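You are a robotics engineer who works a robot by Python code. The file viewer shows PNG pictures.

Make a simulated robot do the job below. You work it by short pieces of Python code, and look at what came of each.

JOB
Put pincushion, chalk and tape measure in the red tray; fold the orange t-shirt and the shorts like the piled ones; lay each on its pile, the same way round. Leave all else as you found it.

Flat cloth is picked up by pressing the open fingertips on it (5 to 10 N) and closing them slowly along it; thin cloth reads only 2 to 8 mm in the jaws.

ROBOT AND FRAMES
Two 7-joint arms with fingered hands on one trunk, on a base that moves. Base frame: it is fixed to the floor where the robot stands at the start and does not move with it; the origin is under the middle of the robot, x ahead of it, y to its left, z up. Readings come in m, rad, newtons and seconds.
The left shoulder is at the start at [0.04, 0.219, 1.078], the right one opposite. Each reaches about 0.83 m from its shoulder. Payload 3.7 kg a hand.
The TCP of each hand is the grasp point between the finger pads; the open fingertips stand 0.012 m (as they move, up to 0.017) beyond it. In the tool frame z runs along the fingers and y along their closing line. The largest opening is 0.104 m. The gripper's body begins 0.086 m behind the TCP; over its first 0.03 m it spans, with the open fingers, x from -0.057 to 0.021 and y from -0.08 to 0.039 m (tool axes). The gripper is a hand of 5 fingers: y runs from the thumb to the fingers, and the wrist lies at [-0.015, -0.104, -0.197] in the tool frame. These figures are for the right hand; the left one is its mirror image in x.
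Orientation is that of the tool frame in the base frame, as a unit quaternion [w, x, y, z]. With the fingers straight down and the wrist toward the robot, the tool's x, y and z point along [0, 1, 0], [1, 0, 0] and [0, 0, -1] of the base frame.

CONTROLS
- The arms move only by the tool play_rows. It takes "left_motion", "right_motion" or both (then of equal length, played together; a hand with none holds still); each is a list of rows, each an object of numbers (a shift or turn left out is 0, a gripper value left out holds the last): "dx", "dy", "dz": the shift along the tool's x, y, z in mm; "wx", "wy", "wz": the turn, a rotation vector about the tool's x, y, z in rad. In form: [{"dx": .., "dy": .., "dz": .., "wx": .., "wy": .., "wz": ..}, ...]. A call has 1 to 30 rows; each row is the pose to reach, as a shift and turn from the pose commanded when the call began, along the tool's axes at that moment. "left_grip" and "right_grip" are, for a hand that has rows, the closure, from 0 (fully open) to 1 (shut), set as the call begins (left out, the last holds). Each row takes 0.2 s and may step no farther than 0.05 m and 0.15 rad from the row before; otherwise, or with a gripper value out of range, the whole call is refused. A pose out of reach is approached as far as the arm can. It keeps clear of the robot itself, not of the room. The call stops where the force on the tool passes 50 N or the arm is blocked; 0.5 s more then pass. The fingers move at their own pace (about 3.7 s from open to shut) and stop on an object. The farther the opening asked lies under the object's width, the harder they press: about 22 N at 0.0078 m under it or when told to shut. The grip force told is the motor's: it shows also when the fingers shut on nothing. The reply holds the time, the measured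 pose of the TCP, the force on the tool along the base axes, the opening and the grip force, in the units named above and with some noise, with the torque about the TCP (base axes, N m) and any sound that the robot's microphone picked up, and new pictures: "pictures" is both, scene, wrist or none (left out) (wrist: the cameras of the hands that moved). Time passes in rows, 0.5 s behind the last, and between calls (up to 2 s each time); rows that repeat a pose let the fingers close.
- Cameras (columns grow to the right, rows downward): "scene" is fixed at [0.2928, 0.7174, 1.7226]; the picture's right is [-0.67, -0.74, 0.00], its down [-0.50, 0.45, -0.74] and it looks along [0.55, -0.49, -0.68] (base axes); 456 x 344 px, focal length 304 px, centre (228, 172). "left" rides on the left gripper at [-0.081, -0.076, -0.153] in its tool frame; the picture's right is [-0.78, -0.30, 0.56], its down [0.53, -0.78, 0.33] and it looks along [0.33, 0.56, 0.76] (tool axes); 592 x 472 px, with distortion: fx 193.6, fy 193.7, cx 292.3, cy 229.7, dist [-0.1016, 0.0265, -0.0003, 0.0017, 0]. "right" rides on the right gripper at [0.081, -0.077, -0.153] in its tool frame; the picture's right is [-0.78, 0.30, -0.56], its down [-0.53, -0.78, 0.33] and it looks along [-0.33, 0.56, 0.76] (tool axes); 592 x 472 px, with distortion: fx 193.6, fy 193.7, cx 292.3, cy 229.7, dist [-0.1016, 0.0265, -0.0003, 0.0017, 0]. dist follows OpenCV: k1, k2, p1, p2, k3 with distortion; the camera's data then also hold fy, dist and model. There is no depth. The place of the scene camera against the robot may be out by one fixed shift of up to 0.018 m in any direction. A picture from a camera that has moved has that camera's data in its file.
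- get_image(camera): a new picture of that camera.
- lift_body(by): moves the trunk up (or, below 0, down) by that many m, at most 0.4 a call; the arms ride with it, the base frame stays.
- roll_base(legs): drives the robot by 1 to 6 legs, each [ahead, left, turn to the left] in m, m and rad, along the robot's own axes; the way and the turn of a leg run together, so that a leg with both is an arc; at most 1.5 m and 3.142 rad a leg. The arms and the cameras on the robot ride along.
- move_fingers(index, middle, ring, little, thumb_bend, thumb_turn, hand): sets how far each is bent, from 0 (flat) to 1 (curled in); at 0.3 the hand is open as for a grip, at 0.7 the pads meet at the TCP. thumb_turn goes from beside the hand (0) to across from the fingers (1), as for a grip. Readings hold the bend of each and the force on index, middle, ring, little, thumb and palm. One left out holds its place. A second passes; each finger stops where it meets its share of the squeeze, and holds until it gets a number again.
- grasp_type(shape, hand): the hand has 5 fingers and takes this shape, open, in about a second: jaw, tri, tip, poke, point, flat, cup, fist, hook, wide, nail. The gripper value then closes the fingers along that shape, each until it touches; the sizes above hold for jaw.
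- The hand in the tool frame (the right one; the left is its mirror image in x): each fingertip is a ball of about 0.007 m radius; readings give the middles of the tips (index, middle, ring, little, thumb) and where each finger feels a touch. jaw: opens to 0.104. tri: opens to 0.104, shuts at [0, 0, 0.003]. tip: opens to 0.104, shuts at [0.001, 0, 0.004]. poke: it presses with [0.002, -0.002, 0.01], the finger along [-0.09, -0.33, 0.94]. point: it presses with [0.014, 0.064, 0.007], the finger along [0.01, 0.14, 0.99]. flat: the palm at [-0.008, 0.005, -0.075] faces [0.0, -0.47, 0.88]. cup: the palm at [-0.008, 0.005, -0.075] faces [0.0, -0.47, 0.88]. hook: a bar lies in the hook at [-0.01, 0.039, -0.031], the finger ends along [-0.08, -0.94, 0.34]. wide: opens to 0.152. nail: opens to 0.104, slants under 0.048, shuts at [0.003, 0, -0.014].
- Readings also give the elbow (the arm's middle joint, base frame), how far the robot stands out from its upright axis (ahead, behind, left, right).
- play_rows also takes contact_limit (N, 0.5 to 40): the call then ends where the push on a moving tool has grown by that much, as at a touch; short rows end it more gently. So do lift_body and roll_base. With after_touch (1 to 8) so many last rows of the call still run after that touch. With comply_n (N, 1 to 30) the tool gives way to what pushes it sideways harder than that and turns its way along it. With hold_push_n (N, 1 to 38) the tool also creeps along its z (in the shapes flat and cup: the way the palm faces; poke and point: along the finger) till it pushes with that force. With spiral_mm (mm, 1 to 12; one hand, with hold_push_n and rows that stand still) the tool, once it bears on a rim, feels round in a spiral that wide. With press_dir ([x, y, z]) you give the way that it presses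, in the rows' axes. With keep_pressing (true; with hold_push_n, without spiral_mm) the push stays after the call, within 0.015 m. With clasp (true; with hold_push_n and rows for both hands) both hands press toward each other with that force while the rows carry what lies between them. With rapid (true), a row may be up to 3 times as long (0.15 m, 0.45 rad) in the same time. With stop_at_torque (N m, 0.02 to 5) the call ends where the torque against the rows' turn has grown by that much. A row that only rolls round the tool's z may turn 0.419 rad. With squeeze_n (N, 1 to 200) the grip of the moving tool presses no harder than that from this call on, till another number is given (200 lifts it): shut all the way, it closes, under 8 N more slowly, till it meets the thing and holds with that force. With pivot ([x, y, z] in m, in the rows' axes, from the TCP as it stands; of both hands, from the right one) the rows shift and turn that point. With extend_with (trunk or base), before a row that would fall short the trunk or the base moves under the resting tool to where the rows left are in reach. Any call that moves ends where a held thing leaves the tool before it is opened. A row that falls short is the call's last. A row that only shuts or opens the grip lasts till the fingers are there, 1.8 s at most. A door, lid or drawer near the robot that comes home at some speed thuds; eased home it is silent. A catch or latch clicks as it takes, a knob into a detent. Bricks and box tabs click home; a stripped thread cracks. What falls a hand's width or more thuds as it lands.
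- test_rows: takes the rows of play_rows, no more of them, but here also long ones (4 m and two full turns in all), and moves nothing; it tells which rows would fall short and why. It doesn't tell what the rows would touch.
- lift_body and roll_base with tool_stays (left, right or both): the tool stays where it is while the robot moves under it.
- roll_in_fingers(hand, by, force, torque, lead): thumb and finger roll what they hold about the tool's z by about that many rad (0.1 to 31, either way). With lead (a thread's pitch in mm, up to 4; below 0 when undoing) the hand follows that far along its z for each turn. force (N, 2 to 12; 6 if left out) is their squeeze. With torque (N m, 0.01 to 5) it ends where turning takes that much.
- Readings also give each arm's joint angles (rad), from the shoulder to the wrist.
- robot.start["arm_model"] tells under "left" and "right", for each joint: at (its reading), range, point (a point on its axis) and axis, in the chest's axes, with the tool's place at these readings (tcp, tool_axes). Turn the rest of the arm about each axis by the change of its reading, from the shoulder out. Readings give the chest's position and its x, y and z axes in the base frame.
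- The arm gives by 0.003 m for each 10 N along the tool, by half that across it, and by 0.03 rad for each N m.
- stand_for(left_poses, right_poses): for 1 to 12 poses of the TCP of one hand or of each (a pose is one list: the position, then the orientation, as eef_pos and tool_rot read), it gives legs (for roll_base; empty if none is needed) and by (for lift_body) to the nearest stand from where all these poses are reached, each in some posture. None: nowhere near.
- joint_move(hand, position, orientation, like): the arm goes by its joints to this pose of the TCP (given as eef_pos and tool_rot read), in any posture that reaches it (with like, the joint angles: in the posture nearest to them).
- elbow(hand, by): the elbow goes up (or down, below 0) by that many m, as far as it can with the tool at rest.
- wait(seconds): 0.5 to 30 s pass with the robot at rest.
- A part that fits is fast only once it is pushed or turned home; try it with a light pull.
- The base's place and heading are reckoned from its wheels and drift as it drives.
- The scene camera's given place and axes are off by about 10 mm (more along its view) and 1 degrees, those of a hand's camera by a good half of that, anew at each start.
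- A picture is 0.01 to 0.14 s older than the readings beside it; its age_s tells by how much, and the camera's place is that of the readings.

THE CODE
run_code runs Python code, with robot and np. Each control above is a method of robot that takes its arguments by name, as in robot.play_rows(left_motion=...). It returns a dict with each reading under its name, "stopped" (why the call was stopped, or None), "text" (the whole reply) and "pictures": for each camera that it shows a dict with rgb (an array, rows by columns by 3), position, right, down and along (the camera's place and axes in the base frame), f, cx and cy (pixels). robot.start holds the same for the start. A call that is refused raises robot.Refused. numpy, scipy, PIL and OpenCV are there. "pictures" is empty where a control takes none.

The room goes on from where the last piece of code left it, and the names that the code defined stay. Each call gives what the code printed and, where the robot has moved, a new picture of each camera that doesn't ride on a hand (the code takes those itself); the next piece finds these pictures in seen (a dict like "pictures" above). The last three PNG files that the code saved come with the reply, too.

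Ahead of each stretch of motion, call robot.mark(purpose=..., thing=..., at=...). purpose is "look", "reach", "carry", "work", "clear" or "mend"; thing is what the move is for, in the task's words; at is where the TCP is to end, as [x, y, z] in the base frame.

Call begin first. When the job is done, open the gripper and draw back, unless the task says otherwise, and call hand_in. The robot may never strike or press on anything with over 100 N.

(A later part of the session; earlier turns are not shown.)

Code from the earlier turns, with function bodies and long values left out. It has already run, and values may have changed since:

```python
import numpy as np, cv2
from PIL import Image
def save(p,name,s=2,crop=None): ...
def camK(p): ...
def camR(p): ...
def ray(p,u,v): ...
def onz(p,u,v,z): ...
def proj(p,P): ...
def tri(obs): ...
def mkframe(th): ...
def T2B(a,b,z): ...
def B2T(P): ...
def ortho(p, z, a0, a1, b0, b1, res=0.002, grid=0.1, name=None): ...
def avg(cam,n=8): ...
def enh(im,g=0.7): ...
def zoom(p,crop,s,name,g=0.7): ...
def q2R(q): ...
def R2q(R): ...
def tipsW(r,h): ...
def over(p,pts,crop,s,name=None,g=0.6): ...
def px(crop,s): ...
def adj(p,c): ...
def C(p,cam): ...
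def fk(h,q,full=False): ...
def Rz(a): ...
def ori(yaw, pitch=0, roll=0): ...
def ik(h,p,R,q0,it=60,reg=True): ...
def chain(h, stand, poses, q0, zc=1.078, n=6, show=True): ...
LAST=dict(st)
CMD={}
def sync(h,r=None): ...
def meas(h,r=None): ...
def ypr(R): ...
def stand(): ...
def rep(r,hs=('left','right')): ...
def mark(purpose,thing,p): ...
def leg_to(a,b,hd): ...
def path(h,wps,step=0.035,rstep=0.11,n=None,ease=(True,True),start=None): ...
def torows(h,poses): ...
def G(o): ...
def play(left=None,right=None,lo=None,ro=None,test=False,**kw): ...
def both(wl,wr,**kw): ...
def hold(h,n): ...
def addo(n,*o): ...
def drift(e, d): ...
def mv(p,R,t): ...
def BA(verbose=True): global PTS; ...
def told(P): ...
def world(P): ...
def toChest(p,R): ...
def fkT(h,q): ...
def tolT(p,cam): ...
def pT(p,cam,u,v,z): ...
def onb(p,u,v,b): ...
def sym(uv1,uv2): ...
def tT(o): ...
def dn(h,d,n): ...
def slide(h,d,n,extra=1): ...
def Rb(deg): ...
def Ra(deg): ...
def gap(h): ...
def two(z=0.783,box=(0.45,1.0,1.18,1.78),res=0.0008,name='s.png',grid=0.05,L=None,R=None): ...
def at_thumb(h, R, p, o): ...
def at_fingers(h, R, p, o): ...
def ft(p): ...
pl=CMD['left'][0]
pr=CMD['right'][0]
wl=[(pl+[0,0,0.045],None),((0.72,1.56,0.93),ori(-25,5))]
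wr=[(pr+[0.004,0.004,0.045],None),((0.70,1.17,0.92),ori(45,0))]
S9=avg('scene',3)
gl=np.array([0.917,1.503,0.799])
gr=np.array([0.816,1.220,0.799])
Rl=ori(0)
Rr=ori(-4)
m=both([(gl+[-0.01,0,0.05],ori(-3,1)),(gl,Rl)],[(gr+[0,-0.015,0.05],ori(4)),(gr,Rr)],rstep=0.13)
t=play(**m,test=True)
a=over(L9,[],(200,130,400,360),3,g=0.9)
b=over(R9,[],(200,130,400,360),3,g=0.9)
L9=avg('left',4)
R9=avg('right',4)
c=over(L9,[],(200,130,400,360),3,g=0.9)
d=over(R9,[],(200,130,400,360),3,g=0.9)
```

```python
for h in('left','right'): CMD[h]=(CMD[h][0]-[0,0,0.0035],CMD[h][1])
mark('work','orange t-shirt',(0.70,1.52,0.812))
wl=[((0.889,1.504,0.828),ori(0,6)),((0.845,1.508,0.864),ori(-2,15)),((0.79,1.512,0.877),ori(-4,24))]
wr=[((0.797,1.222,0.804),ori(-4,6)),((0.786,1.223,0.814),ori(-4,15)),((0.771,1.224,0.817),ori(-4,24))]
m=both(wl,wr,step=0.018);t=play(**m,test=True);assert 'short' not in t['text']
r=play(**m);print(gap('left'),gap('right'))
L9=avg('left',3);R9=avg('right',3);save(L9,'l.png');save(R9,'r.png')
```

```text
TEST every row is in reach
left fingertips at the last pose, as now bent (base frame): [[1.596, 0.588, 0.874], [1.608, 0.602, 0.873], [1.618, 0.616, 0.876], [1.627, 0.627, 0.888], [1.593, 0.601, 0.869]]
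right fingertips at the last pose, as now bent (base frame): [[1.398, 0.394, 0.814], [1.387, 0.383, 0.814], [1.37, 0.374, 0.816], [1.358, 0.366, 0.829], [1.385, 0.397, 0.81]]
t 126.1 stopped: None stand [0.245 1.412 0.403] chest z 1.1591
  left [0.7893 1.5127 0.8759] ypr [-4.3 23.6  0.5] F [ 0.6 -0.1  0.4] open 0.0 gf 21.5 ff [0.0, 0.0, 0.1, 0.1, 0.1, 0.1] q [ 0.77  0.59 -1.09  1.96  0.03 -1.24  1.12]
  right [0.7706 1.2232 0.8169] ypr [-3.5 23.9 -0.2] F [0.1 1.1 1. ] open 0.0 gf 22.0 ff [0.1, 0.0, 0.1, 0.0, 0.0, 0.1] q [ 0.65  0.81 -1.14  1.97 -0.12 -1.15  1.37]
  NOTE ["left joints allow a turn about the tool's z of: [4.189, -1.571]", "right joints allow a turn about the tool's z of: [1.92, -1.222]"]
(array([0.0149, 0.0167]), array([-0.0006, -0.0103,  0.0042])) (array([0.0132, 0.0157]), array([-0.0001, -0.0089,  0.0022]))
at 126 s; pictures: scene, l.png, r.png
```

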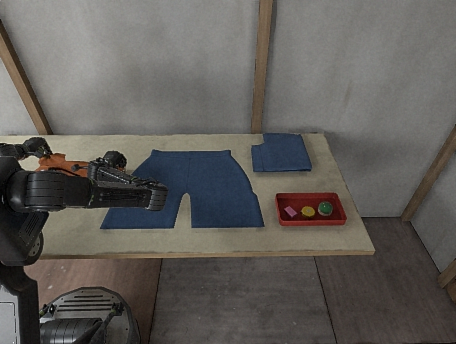

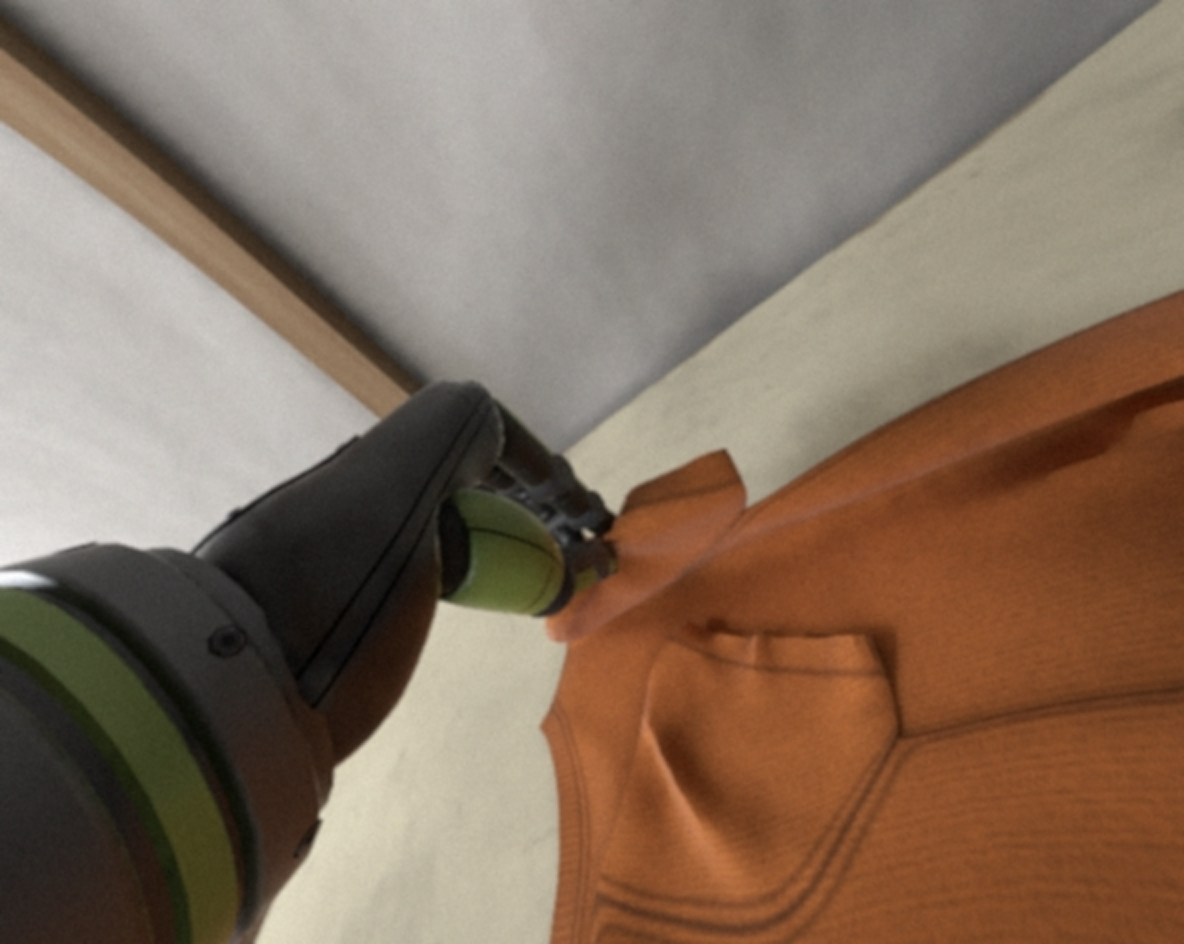

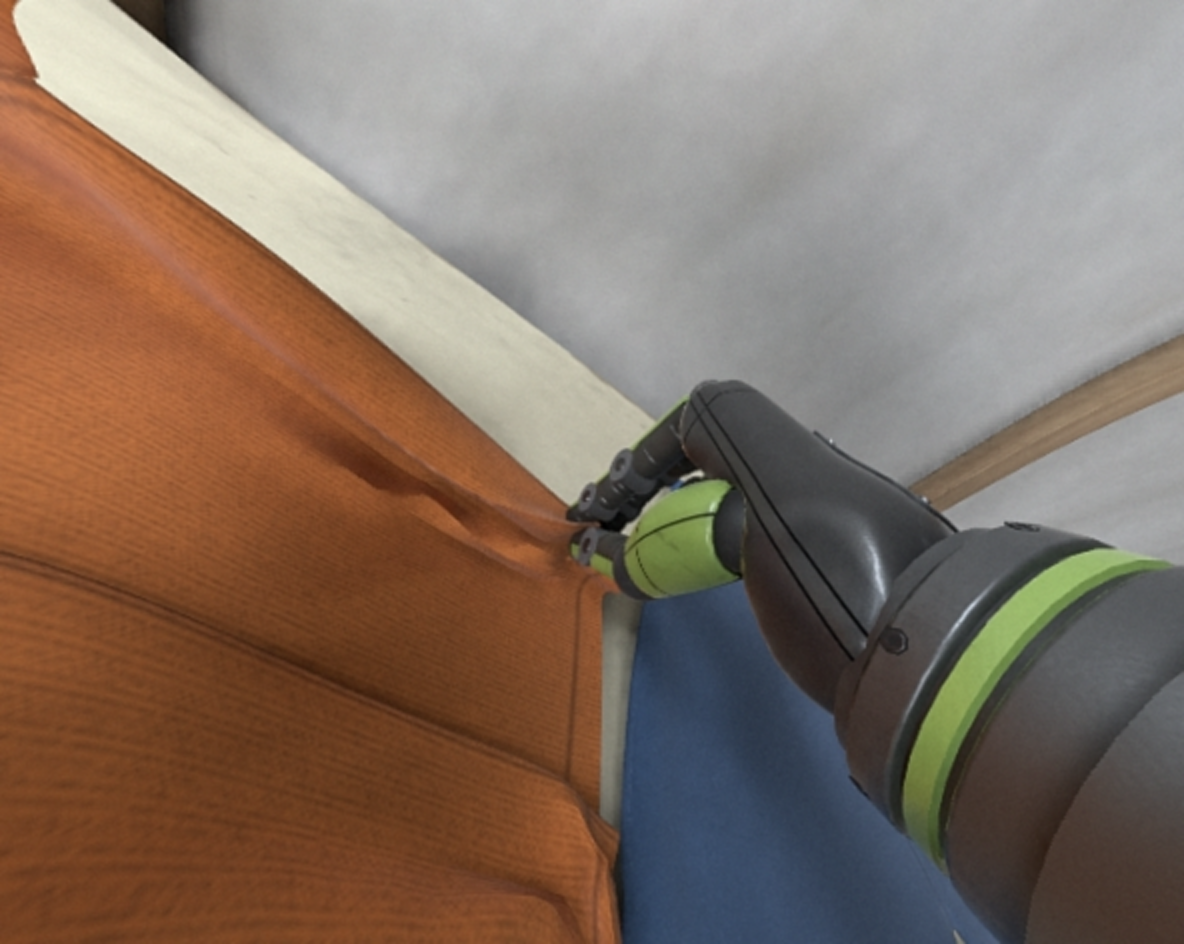

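```python
wl=[((0.745,1.516,0.862),ori(-6,32)),((0.712,1.519,0.835),ori(-8,38)),((0.70,1.52,0.816),ori(-9,42))]
wr=[((0.76,1.225,0.815),ori(-4,32)),((0.749,1.226,0.81),ori(-4,38)),((0.742,1.227,0.805),ori(-4,42))]
m=both(wl,wr,step=0.018);t=play(**m,test=True);assert 'short' not in t['text']
r=play(**m);print(gap('left'),gap('right'))
L9=avg('left',3);R9=avg('right',3);save(L9,'l.png');save(R9,'r.png');S9=avg('scene',4);zoom(S9,(0,125,160,240),7,'s.png',1)
```

```text
TEST every row is in reach
left fingertips at the last pose, as now bent (base frame): [[1.535, 0.654, 0.815], [1.548, 0.667, 0.813], [1.559, 0.681, 0.815], [1.566, 0.694, 0.826], [1.534, 0.666, 0.806]]
right fingertips at the last pose, as now bent (base frame): [[1.379, 0.416, 0.803], [1.368, 0.404, 0.803], [1.351, 0.396, 0.804], [1.336, 0.39, 0.816], [1.367, 0.417, 0.796]]
t 129.2 stopped: None stand [0.245 1.412 0.403] chest z 1.1588
  left [0.6987 1.5209 0.8156] ypr [-9.5 41.7  0.4] F [ 0.5 -0.2  0.4] open 0.0 gf 21.8 ff [0.0, 0.1, 0.0, 0.0, 0.0, 0.1] q [ 0.37  0.75 -1.2   2.07 -0.79 -1.02  1.54]
  right [0.7422 1.2257 0.8041] ypr [-3.6 42.  -0.3] F [-0.4  1.8  1. ] open 0.0 gf 21.5 ff [0.0, 0.0, 0.0, 0.0, 0.0, 0.0] q [ 0.44  0.81 -1.21  1.96 -0.75 -1.15  1.69]
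  NOTE ["left joints allow a turn about the tool's z of: [1.92, -2.094]", "right joints allow a turn about the tool's z of: [2.618, -1.92]"]
(array([0.0149, 0.0166]), array([-0.0006, -0.0103,  0.0042])) (array([0.0132, 0.0159]), array([-0.0001, -0.0089,  0.0022]))
at 129 s; pictures: scene, l.png, r.png, s.png
```

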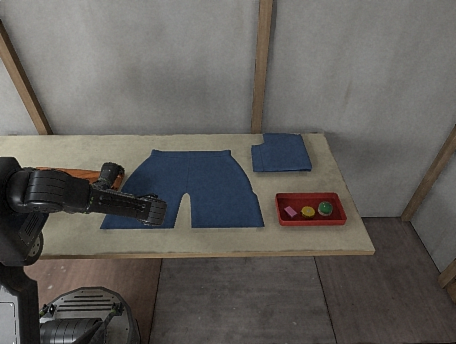

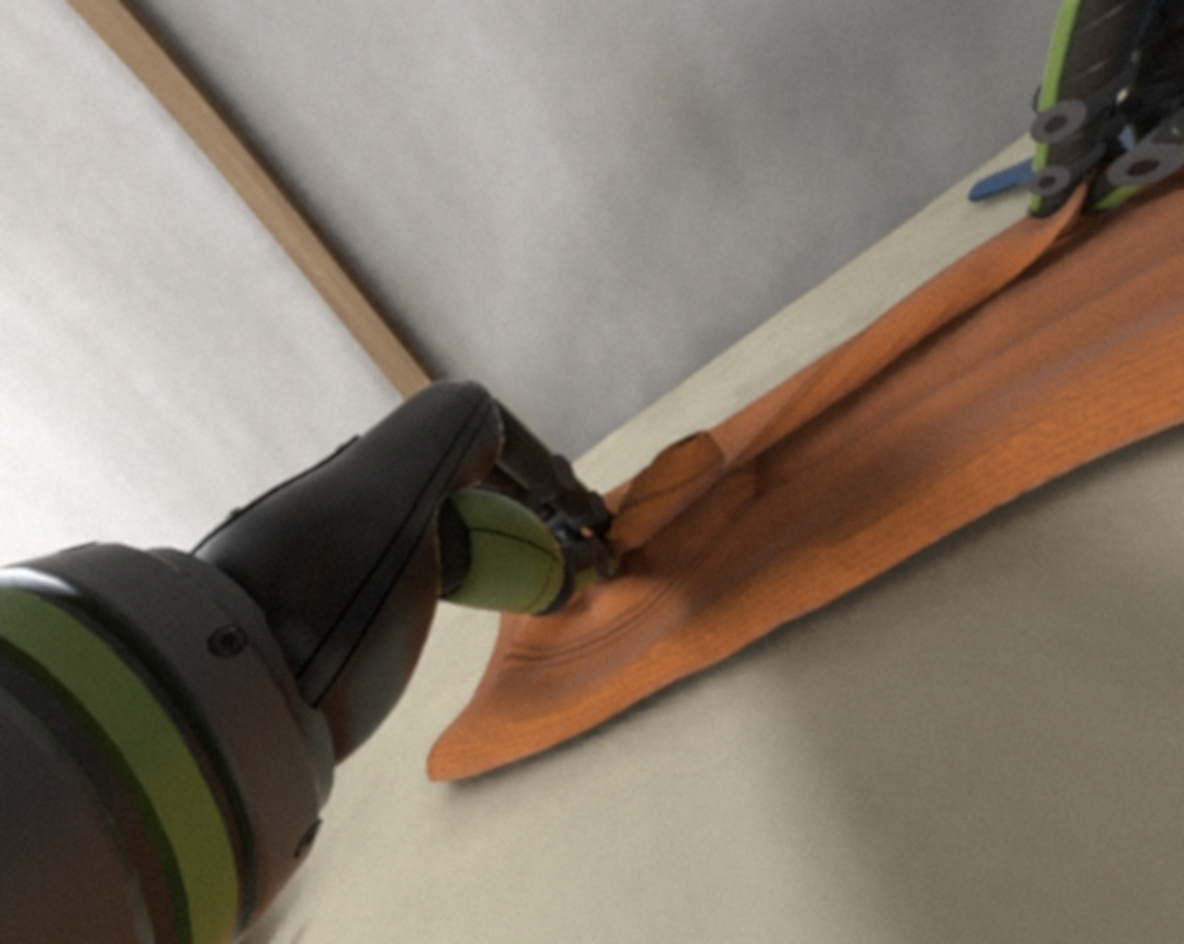

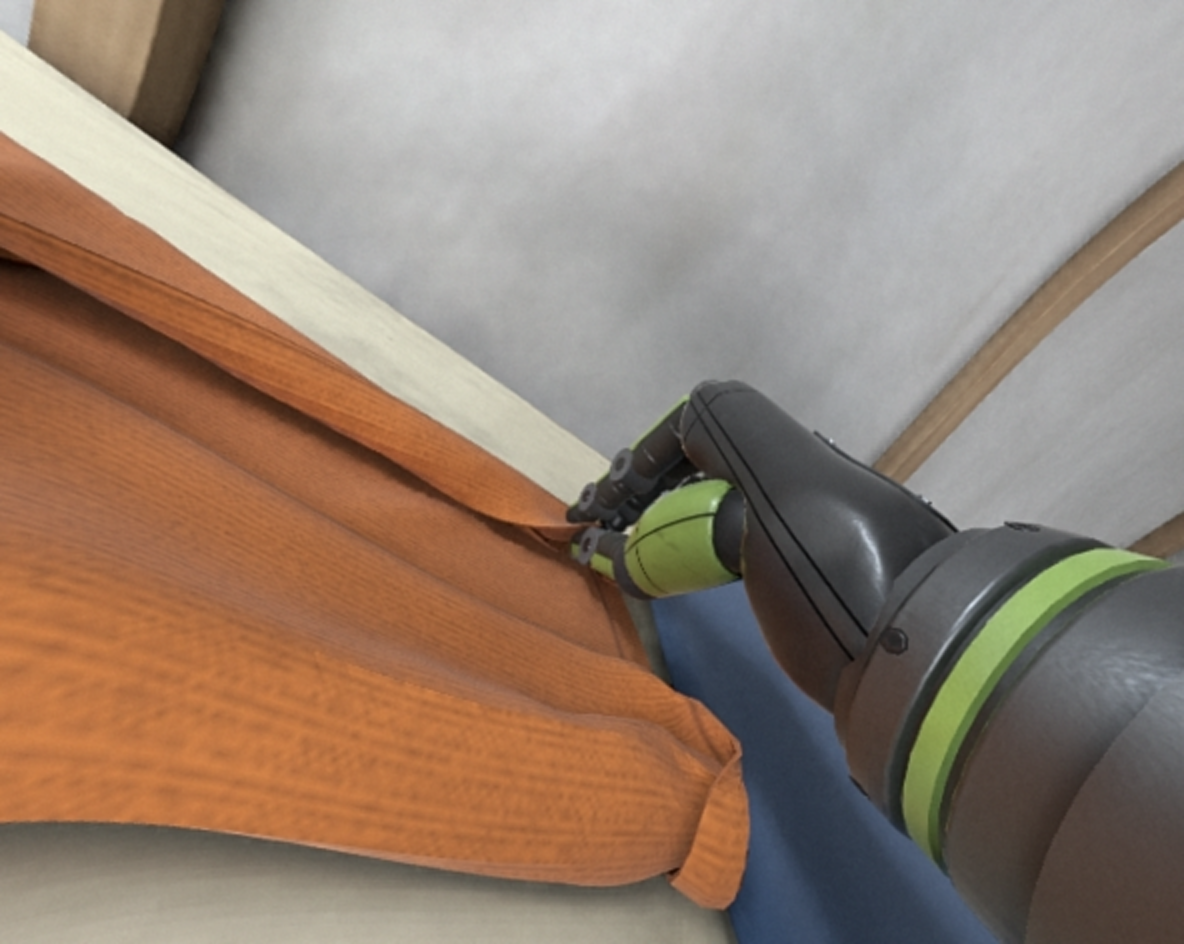

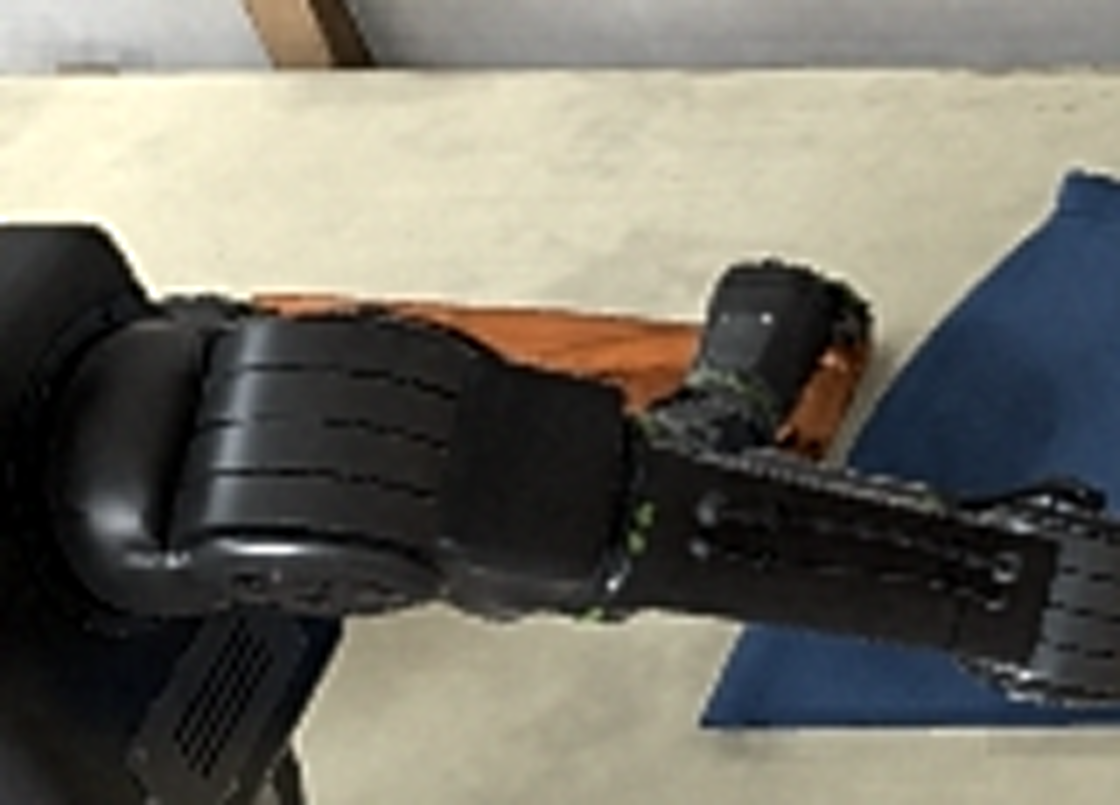

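```python
mark('clear','orange t-shirt',(0.70,1.58,0.93))
r=play(left=hold('left',1),right=hold('right',1),lo=0.012,ro=0.012)
wl=[((0.69,1.521,0.818),ori(-9,28)),((0.668,1.524,0.816),ori(-10,10)),((0.648,1.527,0.818),ori(-12,0)),((0.65,1.54,0.86),ori(-18,0)),((0.72,1.62,0.94),ori(-35,0))]
wr=[((0.734,1.227,0.808),ori(-4,28)),((0.714,1.228,0.807),ori(-4,10)),((0.694,1.229,0.809),ori(-2,0)),((0.69,1.225,0.85),ori(6,0)),((0.72,1.2,0.94),ori(35,0))]
m=both(wl,wr,step=0.022);t=play(**m,test=True);assert 'short' not in t['text']
r=play(**m,lo=0.026,ro=0.026)
L9=avg('left',6);R9=avg('right',6);save(L9,'l.png');save(R9,'r.png');two(z=0.788,box=(0.55,0.9,1.13,1.73))
```

```text
t 130.4 stopped: None stand [0.245 1.412 0.403] chest z 1.1588
  left [0.6991 1.5207 0.815 ] ypr [-9.5 41.7  0.4] F [0.4 0.2 0.4] open 0.0132 gf 0.1 ff [0.0, 0.0, 0.0, 0.0, 0.0, 0.0] q [ 0.37  0.75 -1.2   2.07 -0.79 -1.01  1.54]
  right [0.7421 1.2255 0.8039] ypr [-3.6 42.  -0.3] F [0.1 1.3 0.7] open 0.0126 gf 0.1 ff [0.0, 0.0, 0.0, 0.0, 0.0, 0.0] q [ 0.44  0.81 -1.21  1.96 -0.75 -1.15  1.69]
  NOTE ["left joints allow a turn about the tool's z of: [1.92, -2.094]", "right joints allow a turn about the tool's z of: [2.618, -1.92]"]
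TEST every row is in reach
left fingertips at the last pose, as now bent (base frame): [[1.616, 0.708, 0.936], [1.633, 0.712, 0.936], [1.649, 0.716, 0.94], [1.663, 0.717, 0.952], [1.616, 0.736, 0.937]]
right fingertips at the last pose, as now bent (base frame): [[1.351, 0.414, 0.935], [1.349, 0.397, 0.935], [1.347, 0.38, 0.939], [1.347, 0.365, 0.952], [1.324, 0.411, 0.936]]
t 135.0 stopped: None stand [0.245 1.412 0.403] chest z 1.1589
  left [0.7208 1.6204 0.9396] ypr [-35.1  -0.2   0.1] F [0.2 0.1 0. ] open 0.0268 gf 0.0 ff [0.0, 0.0, 0.0, 0.0, 0.0, 0.1] q [ 1.    1.01 -0.92  1.98  1.21 -1.19  0.23]
  right [0.7195 1.1998 0.9384] ypr [35.4 -0.2 -0.2] F [0.3 0.3 0.4] open 0.0264 gf 0.1 ff [0.1, 0.1, 0.0, 0.1, 0.0, 0.0] q [ 1.03  1.06 -0.98  2.    1.22 -1.15  0.26]
  NOTE ["left joints allow a turn about the tool's z of: [3.142, -2.618]", "right joints allow a turn about the tool's z of: [2.618, -3.142]"]
at 135 s; pictures: scene, l.png, r.png, s.png
```

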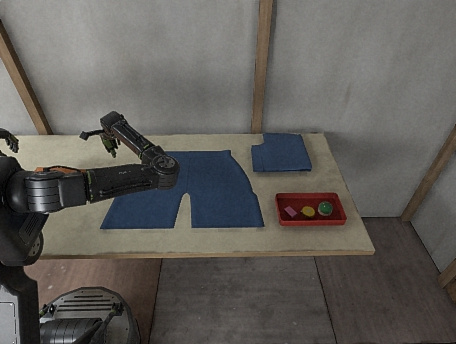

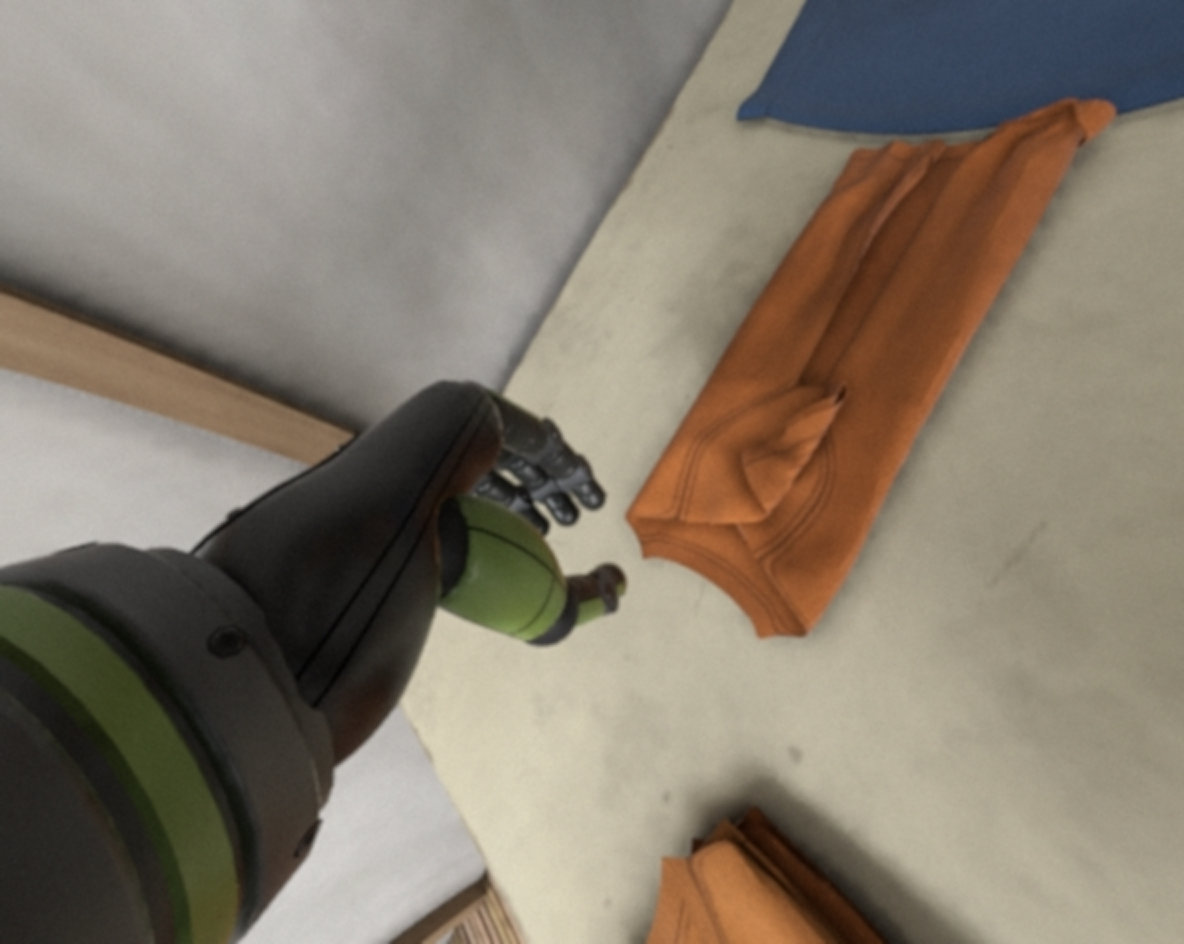

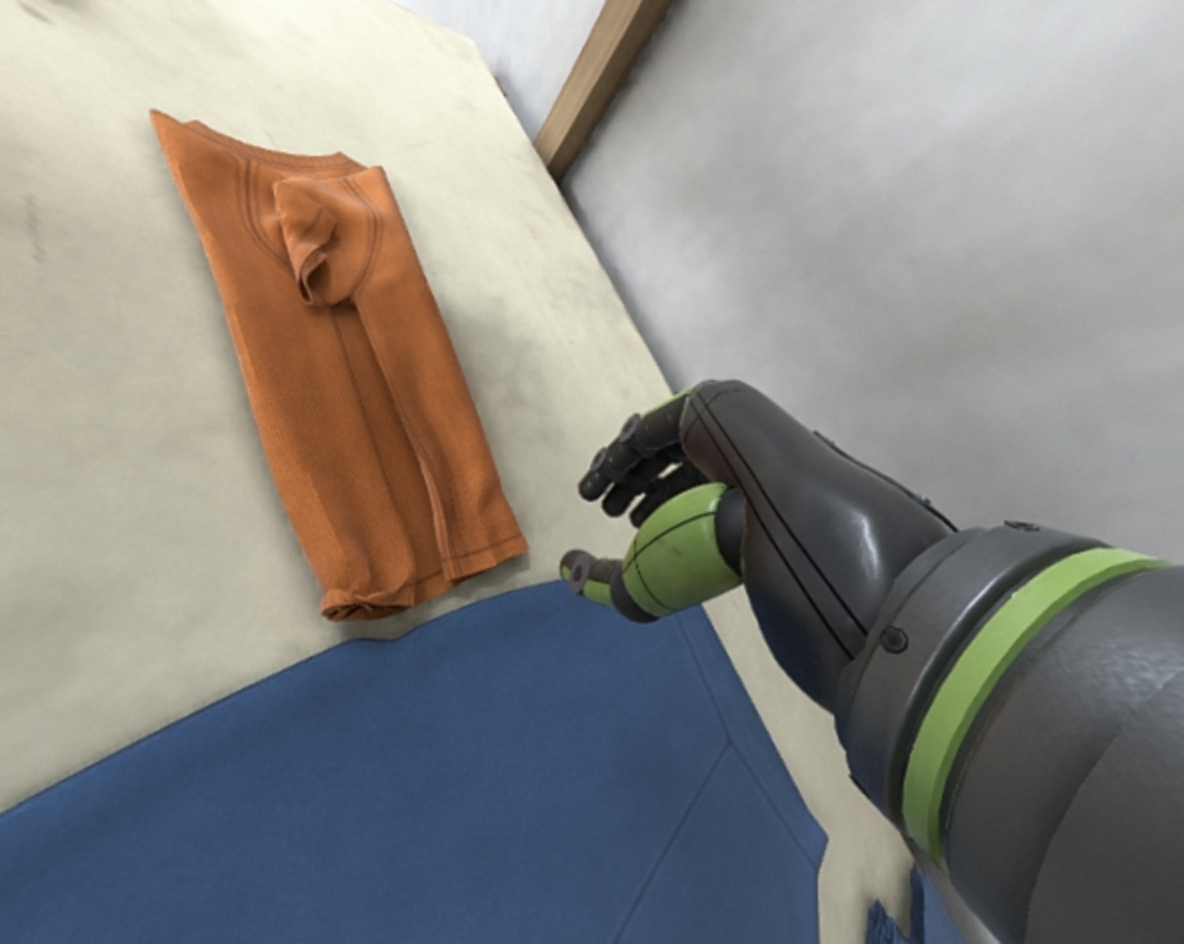

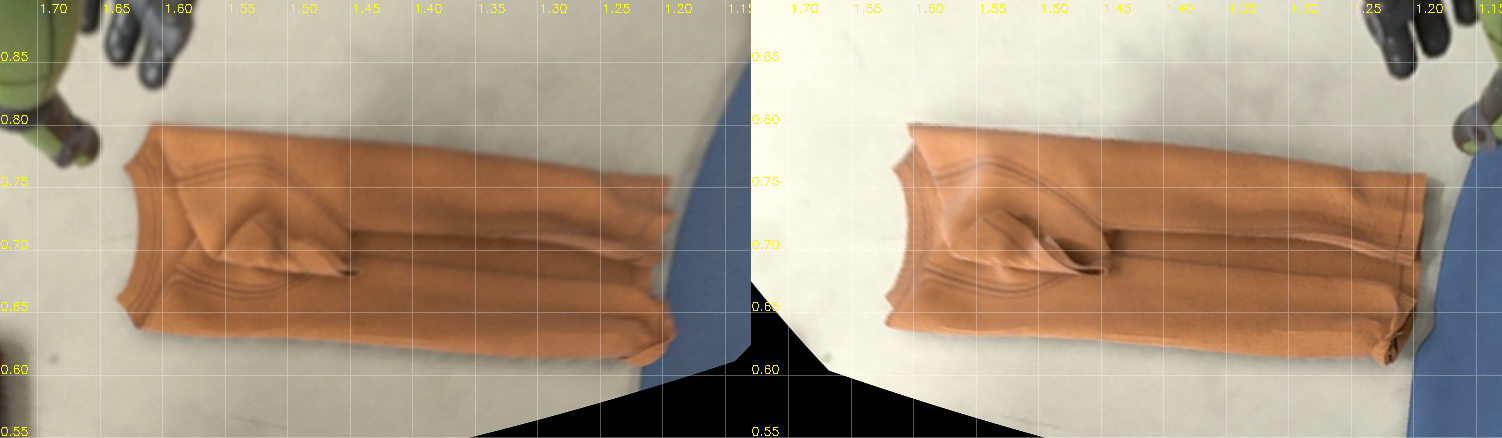

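```python
Rl=ori(-94);Rr=ori(86)
gl=np.array([0.742,1.228,0.806]);gr=np.array([0.633,1.246,0.809])
mark('reach','orange t-shirt',gl)
wl=[((0.765,1.36,0.915),ori(-80)),(gl+[0.006,0.012,0.05],Rl),(gl,Rl)]
wr=[((0.655,1.22,0.905),ori(72)),(gr+[0,-0.003,0.045],Rr),(gr,Rr)]
m=both(wl,wr,rstep=0.12);t=play(**m,test=True)
chain('left',stand(),wl+[((0.755,1.40,0.92),ori(-94,20)),((0.77,1.56,0.82),ori(-94,38))],LAST['left_joint angles'],zc=1.158)
chain('right',stand(),wr+[((0.647,1.41,0.92),ori(86,-14)),((0.661,1.566,0.82),ori(86,-28))],LAST['right_joint angles'],zc=1.158)
if 'short' not in t['text']:
    r=play(**m,lo=0.046,ro=0.044)
    L9=avg('left',4);R9=avg('right',4);save(L9,'l.png');save(R9,'r.png')
```

```text
TEST every row is in reach
left fingertips at the last pose, as now bent (base frame): [[1.354, 0.408, 0.8], [1.365, 0.396, 0.8], [1.377, 0.384, 0.804], [1.385, 0.372, 0.816], [1.387, 0.432, 0.801]]
right fingertips at the last pose, as now bent (base frame): [[1.313, 0.52, 0.804], [1.325, 0.507, 0.804], [1.337, 0.495, 0.808], [1.348, 0.486, 0.82], [1.288, 0.487, 0.805]]
l [0.765 1.36  0.915] err 0.000 q [ 1.2   0.22 -1.11  1.3   1.39 -1.23 -0.48] marg 0.62 elbow [0.58 1.69 1.05]
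l [0.748 1.24  0.856] err 0.000 q [ 1.19 -0.18 -1.17  0.81  1.44 -1.16 -0.84] marg 0.22 elbow [0.57 1.56 1.05]
l [0.742 1.228 0.806] err 0.000 q [ 1.12 -0.25 -1.19  0.67  1.43 -1.08 -0.94] marg 0.16 elbow [0.56 1.54 1.03]
l [0.755 1.4   0.92 ] err 0.000 q [ 1.01  0.35 -0.88  1.29  1.74 -1.25 -1.01] marg 0.75 elbow [0.55 1.73 1.01]
l [0.77 1.56 0.82] err 0.000 q [ 0.86  0.43 -0.66  0.7   2.07 -1.57 -1.75] marg 0.44 elbow [0.51 1.76 0.98]
r [0.655 1.22  0.905] err 0.000 q [ 0.95  1.11 -1.    2.    1.63 -1.1  -0.51] marg 0.52 elbow [0.42 0.92 1.07]
r [0.633 1.243 0.854] err 0.000 q [ 0.87  1.03 -1.06  1.95  1.65 -1.1  -0.76] marg 0.56 elbow [0.43 0.93 1.05]
r [0.633 1.246 0.809] err 0.000 q [ 0.8   0.99 -1.1   1.89  1.59 -1.03 -0.82] marg 0.62 elbow [0.43 0.94 1.03]
r [0.647 1.41  0.92 ] err 0.000 q [ 1.22  0.41 -1.21  1.82  1.38 -1.45 -0.18] marg 0.56 elbow [0.57 1.09 1.06]
r [0.661 1.566 0.82 ] err 0.000 q [ 1.21 -0.24 -1.45  1.03  1.21 -1.41 -0.24] marg 0.16 elbow [0.57 1.29 1.05]
t 139.2 stopped: None stand [0.245 1.412 0.403] chest z 1.1589
  left [0.7406 1.2284 0.8042] ypr [-94.3  -0.4  -0.5] F [-0.1 -0.2  0.3] open 0.0456 gf 0.1 ff [0.1, 0.1, 0.0, 0.0, 0.1, 0.1] q [ 1.21 -0.22 -1.44  0.68  1.7  -1.   -0.94]
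  right [0.6324 1.2438 0.8087] ypr [86.1 -0.3  0.1] F [-0.1  0.1  0.4] open 0.0436 gf 0.1 ff [0.1, 0.0, 0.1, 0.1, 0.0, 0.0] q [ 0.79  0.98 -1.08  1.9   1.57 -1.04 -0.81]
  NOTE ["left joints allow a turn about the tool's z of: [0.175, -1.571]", "right joints allow a turn about the tool's z of: [2.094, -1.396]"]
at 139 s; pictures: scene, l.png, r.png
```

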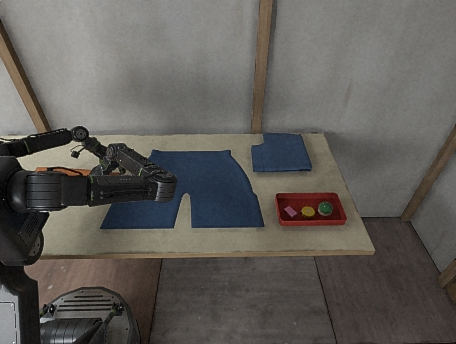

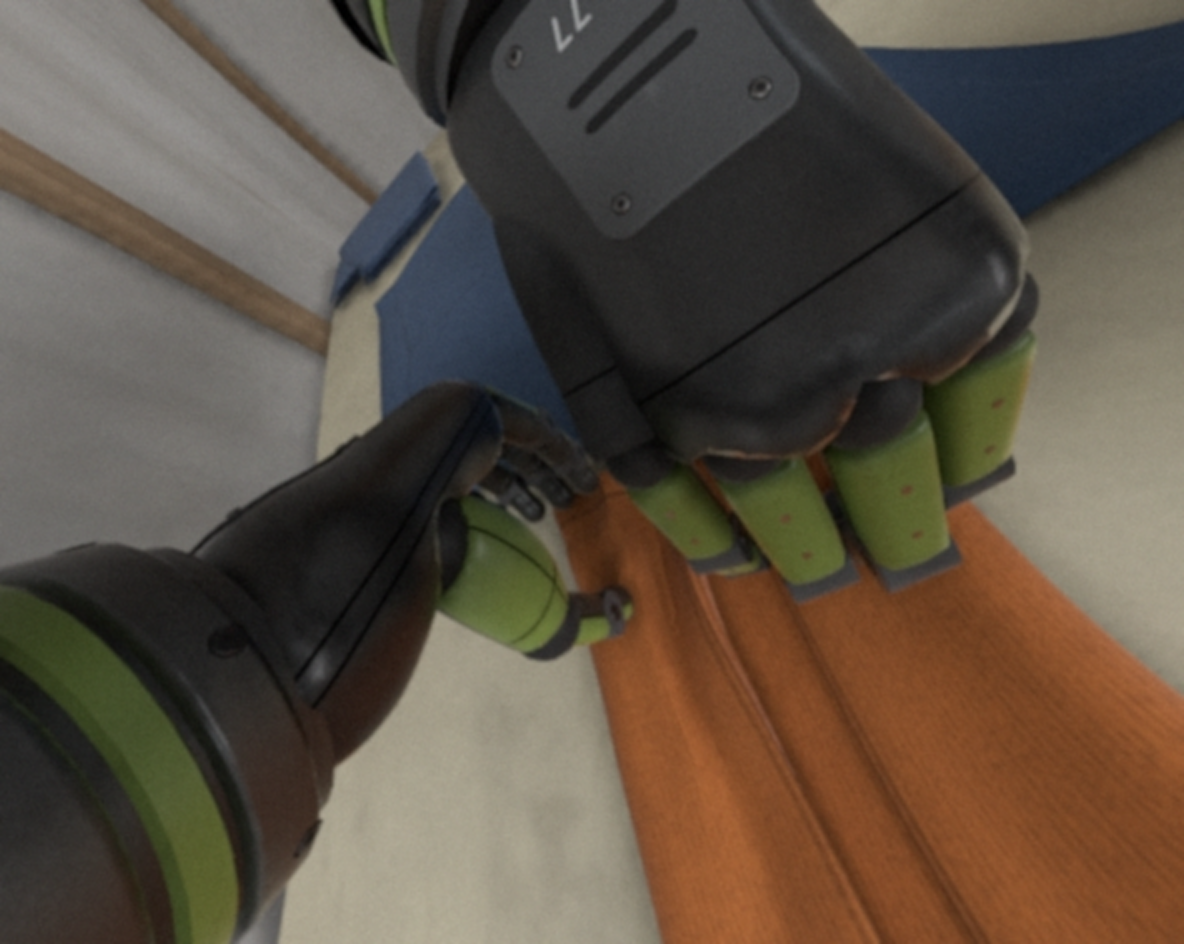

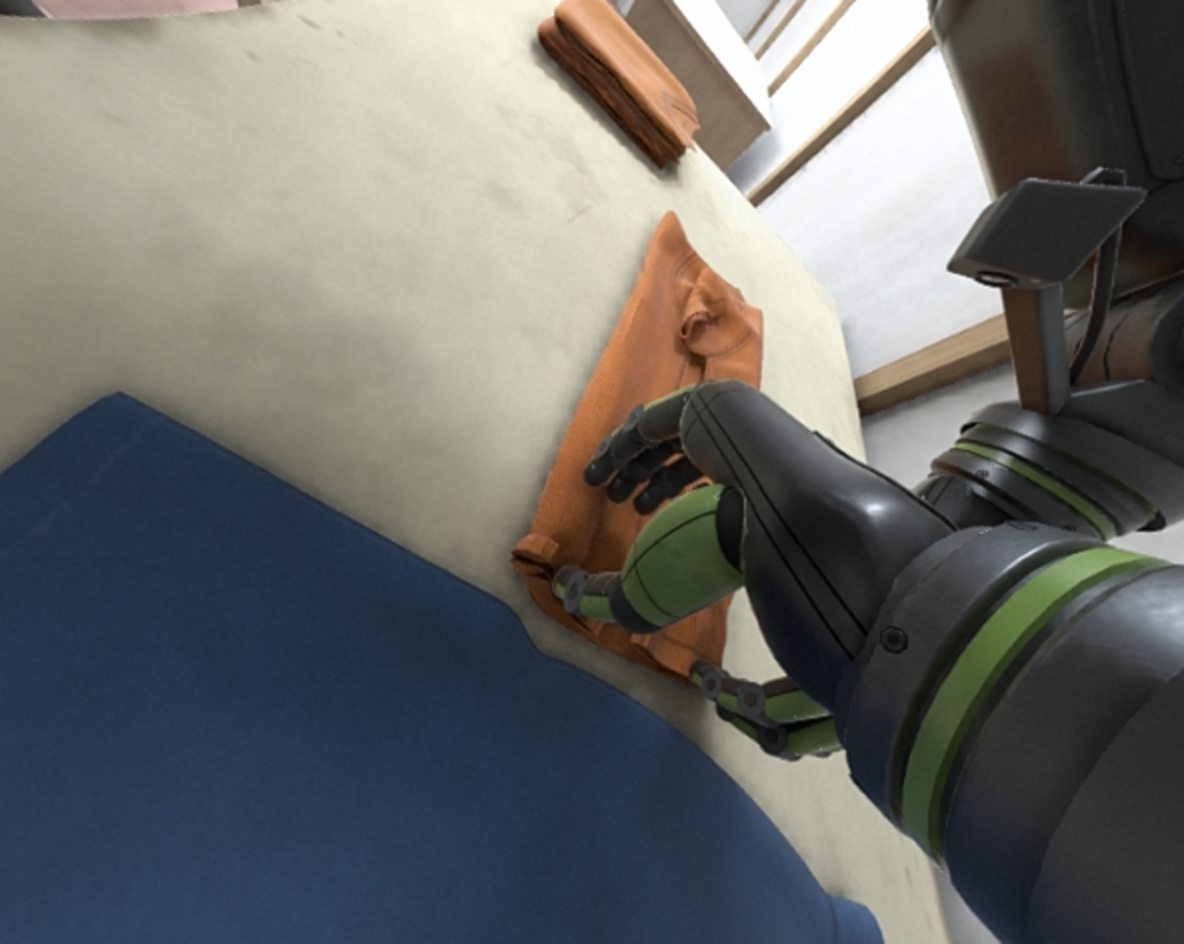

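```python
r=play(left=dn('left',0.011,3)+[dn('left',0.011,1)[0]]*2,right=dn('right',0.014,3)+[dn('right',0.014,1)[0]]*2,hold_push_n=7)
r=play(left=slide('left',-0.018,7,2),right=slide('right',0.022,7,2),lo=0.0,ro=0.0,hold_push_n=7)
print(gap('left'),gap('right'))
L9=avg('left',4);R9=avg('right',4)
c=over(L9,[],(200,160,420,400),3.4,g=0.8);d=over(R9,[],(200,160,420,400),3.4,g=0.8)
Image.fromarray(np.hstack([c,d])).save('l.png')
```

```text
t 140.8 stopped: None stand [0.245 1.412 0.403] chest z 1.159
  left [0.7402 1.2281 0.7933] ypr [-94.3  -0.3  -0.2] F [0.3 1.5 9.4] open 0.0448 gf 0.1 ff [0.1, 0.1, 0.0, 0.0, 0.0, 0.0] q [ 1.19 -0.24 -1.44  0.64  1.7  -0.99 -0.98]
  right [0.6323 1.2449 0.7955] ypr [86.  -0.1 -0. ] F [ 0.6 -0.3  7.2] open 0.0424 gf 0.1 ff [0.0, 0.0, 0.0, 0.0, 0.0, 0.1] q [ 0.76  0.97 -1.09  1.87  1.56 -1.01 -0.83]
  NOTE ["left joints allow a turn about the tool's z of: [0.175, -1.571]", "right joints allow a turn about the tool's z of: [2.094, -1.222]"]
  resync left off 0.0025 0.008
  resync right off 0.0014 0.002
t 143.1 stopped: None stand [0.245 1.413 0.403] chest z 1.159
  left [0.7406 1.2456 0.7941] ypr [-94.3  -0.2  -0.5] F [-0.2  0.6  7.8] open 0.0 gf 22.7 ff [0.0, 0.0, 0.1, 0.1, 0.0, 0.0] q [ 1.18 -0.16 -1.44  0.73  1.69 -0.99 -0.95]
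  right [0.6343 1.2669 0.7959] ypr [86.1 -0.3 -0.1] F [ 0.3 -0.6  7.1] open 0.0 gf 22.7 ff [0.0, 0.0, 0.0, 0.1, 0.0, 0.1] q [ 0.78  0.92 -1.1   1.87  1.51 -1.02 -0.77]
  NOTE ["left joints allow a turn about the tool's z of: [0.175, -1.396]", "right joints allow a turn about the tool's z of: [2.618, -1.222]"]
  resync left off 0.0013 0.004
  resync right off 0.0006 0.004
(array([0.0167, 0.0199]), array([ 0.0012, -0.0107,  0.004 ])) (array([0.0189, 0.0213]), array([-0.0008, -0.0159,  0.0041]))
at 144 s; pictures: scene, l.png
```

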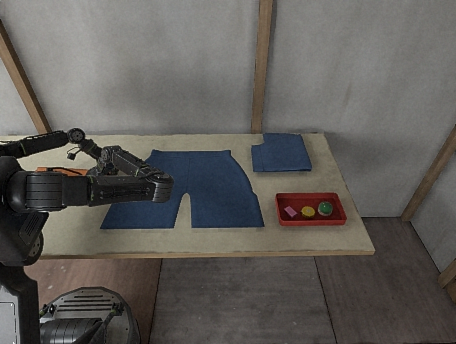

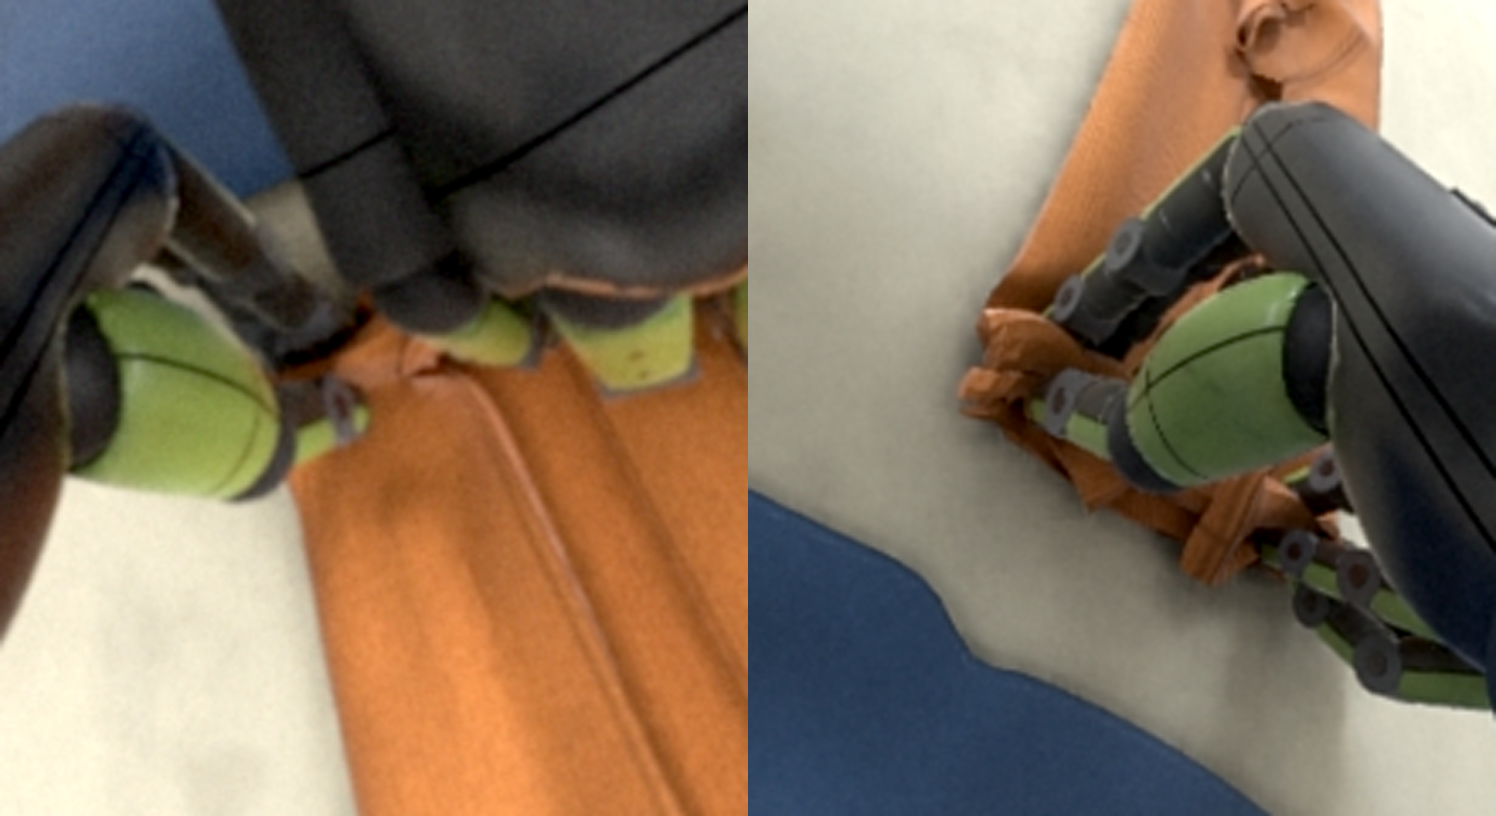

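```python
for h in('left','right'): CMD[h]=(CMD[h][0]-[0,0,0.003],CMD[h][1])
U=np.array([0.078,0.997,0])
def arcpt(p0,r,hgt,deg,zend=0.0):
    t=np.radians(deg);return p0+U*r*(1-np.cos(t))+np.array([0,0,hgt*np.sin(t)+zend*(1-np.cos(t))/2])
pL0=np.array([0.7406,1.2456,0.794]);pR0=np.array([0.6343,1.2669,0.796])
mark('work','orange t-shirt',arcpt(pL0,0.157,0.125,180,0.027))
wl=[(arcpt(pL0,0.157,0.125,d,0.027),ori(-94,38*d/180)) for d in (20,45,70,95)]
wr=[(arcpt(pR0,0.152,0.122,d,0.025),ori(86,-28*d/180)) for d in (20,45,70,95)]
m=both(wl,wr,step=0.02);t=play(**m,test=True);assert 'short' not in t['text']
r=play(**m);print(gap('left'),gap('right'))
L9=avg('left',3);R9=avg('right',3);save(L9,'l.png');save(R9,'r.png');S9=avg('scene',4);zoom(S9,(0,105,160,220),7,'s.png',1)
```

```text
TEST every row is in reach
left fingertips at the last pose, as now bent (base frame): [[1.499, 0.547, 0.93], [1.51, 0.535, 0.931], [1.527, 0.528, 0.932], [1.539, 0.52, 0.946], [1.515, 0.554, 0.925]]
right fingertips at the last pose, as now bent (base frame): [[1.436, 0.636, 0.926], [1.447, 0.624, 0.926], [1.458, 0.612, 0.93], [1.472, 0.603, 0.942], [1.428, 0.619, 0.931]]
t 147.9 stopped: None stand [0.245 1.412 0.403] chest z 1.1592
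  left [0.7539 1.4169 0.9327] ypr [-93.8  20.    0.2] F [ 0.1  0.1 -0.1] open 0.0 gf 22.2 ff [0.0, 0.0, 0.2, 0.0, 0.0, 0.1] q [ 1.18  0.49 -1.17  1.33  2.01 -1.09 -1.06]
  right [0.6476 1.4304 0.9307] ypr [ 86.3 -14.9   0.2] F [ 0.6  0.5 -0.4] open 0.0 gf 21.8 ff [0.0, 0.0, 0.1, 0.0, 0.1, 0.0] q [ 1.24  0.32 -1.2   1.77  1.36 -1.5  -0.15]
  NOTE ["left joints allow a turn about the tool's z of: [1.92, -1.745]", "right joints allow a turn about the tool's z of: [3.142, -1.571]"]
(array([0.0172, 0.0217]), array([-0.0005, -0.0094,  0.0044])) (array([0.0211, 0.0224]), array([-0.0008, -0.0152,  0.0037]))
at 148 s; pictures: scene, l.png, r.png, s.png
```

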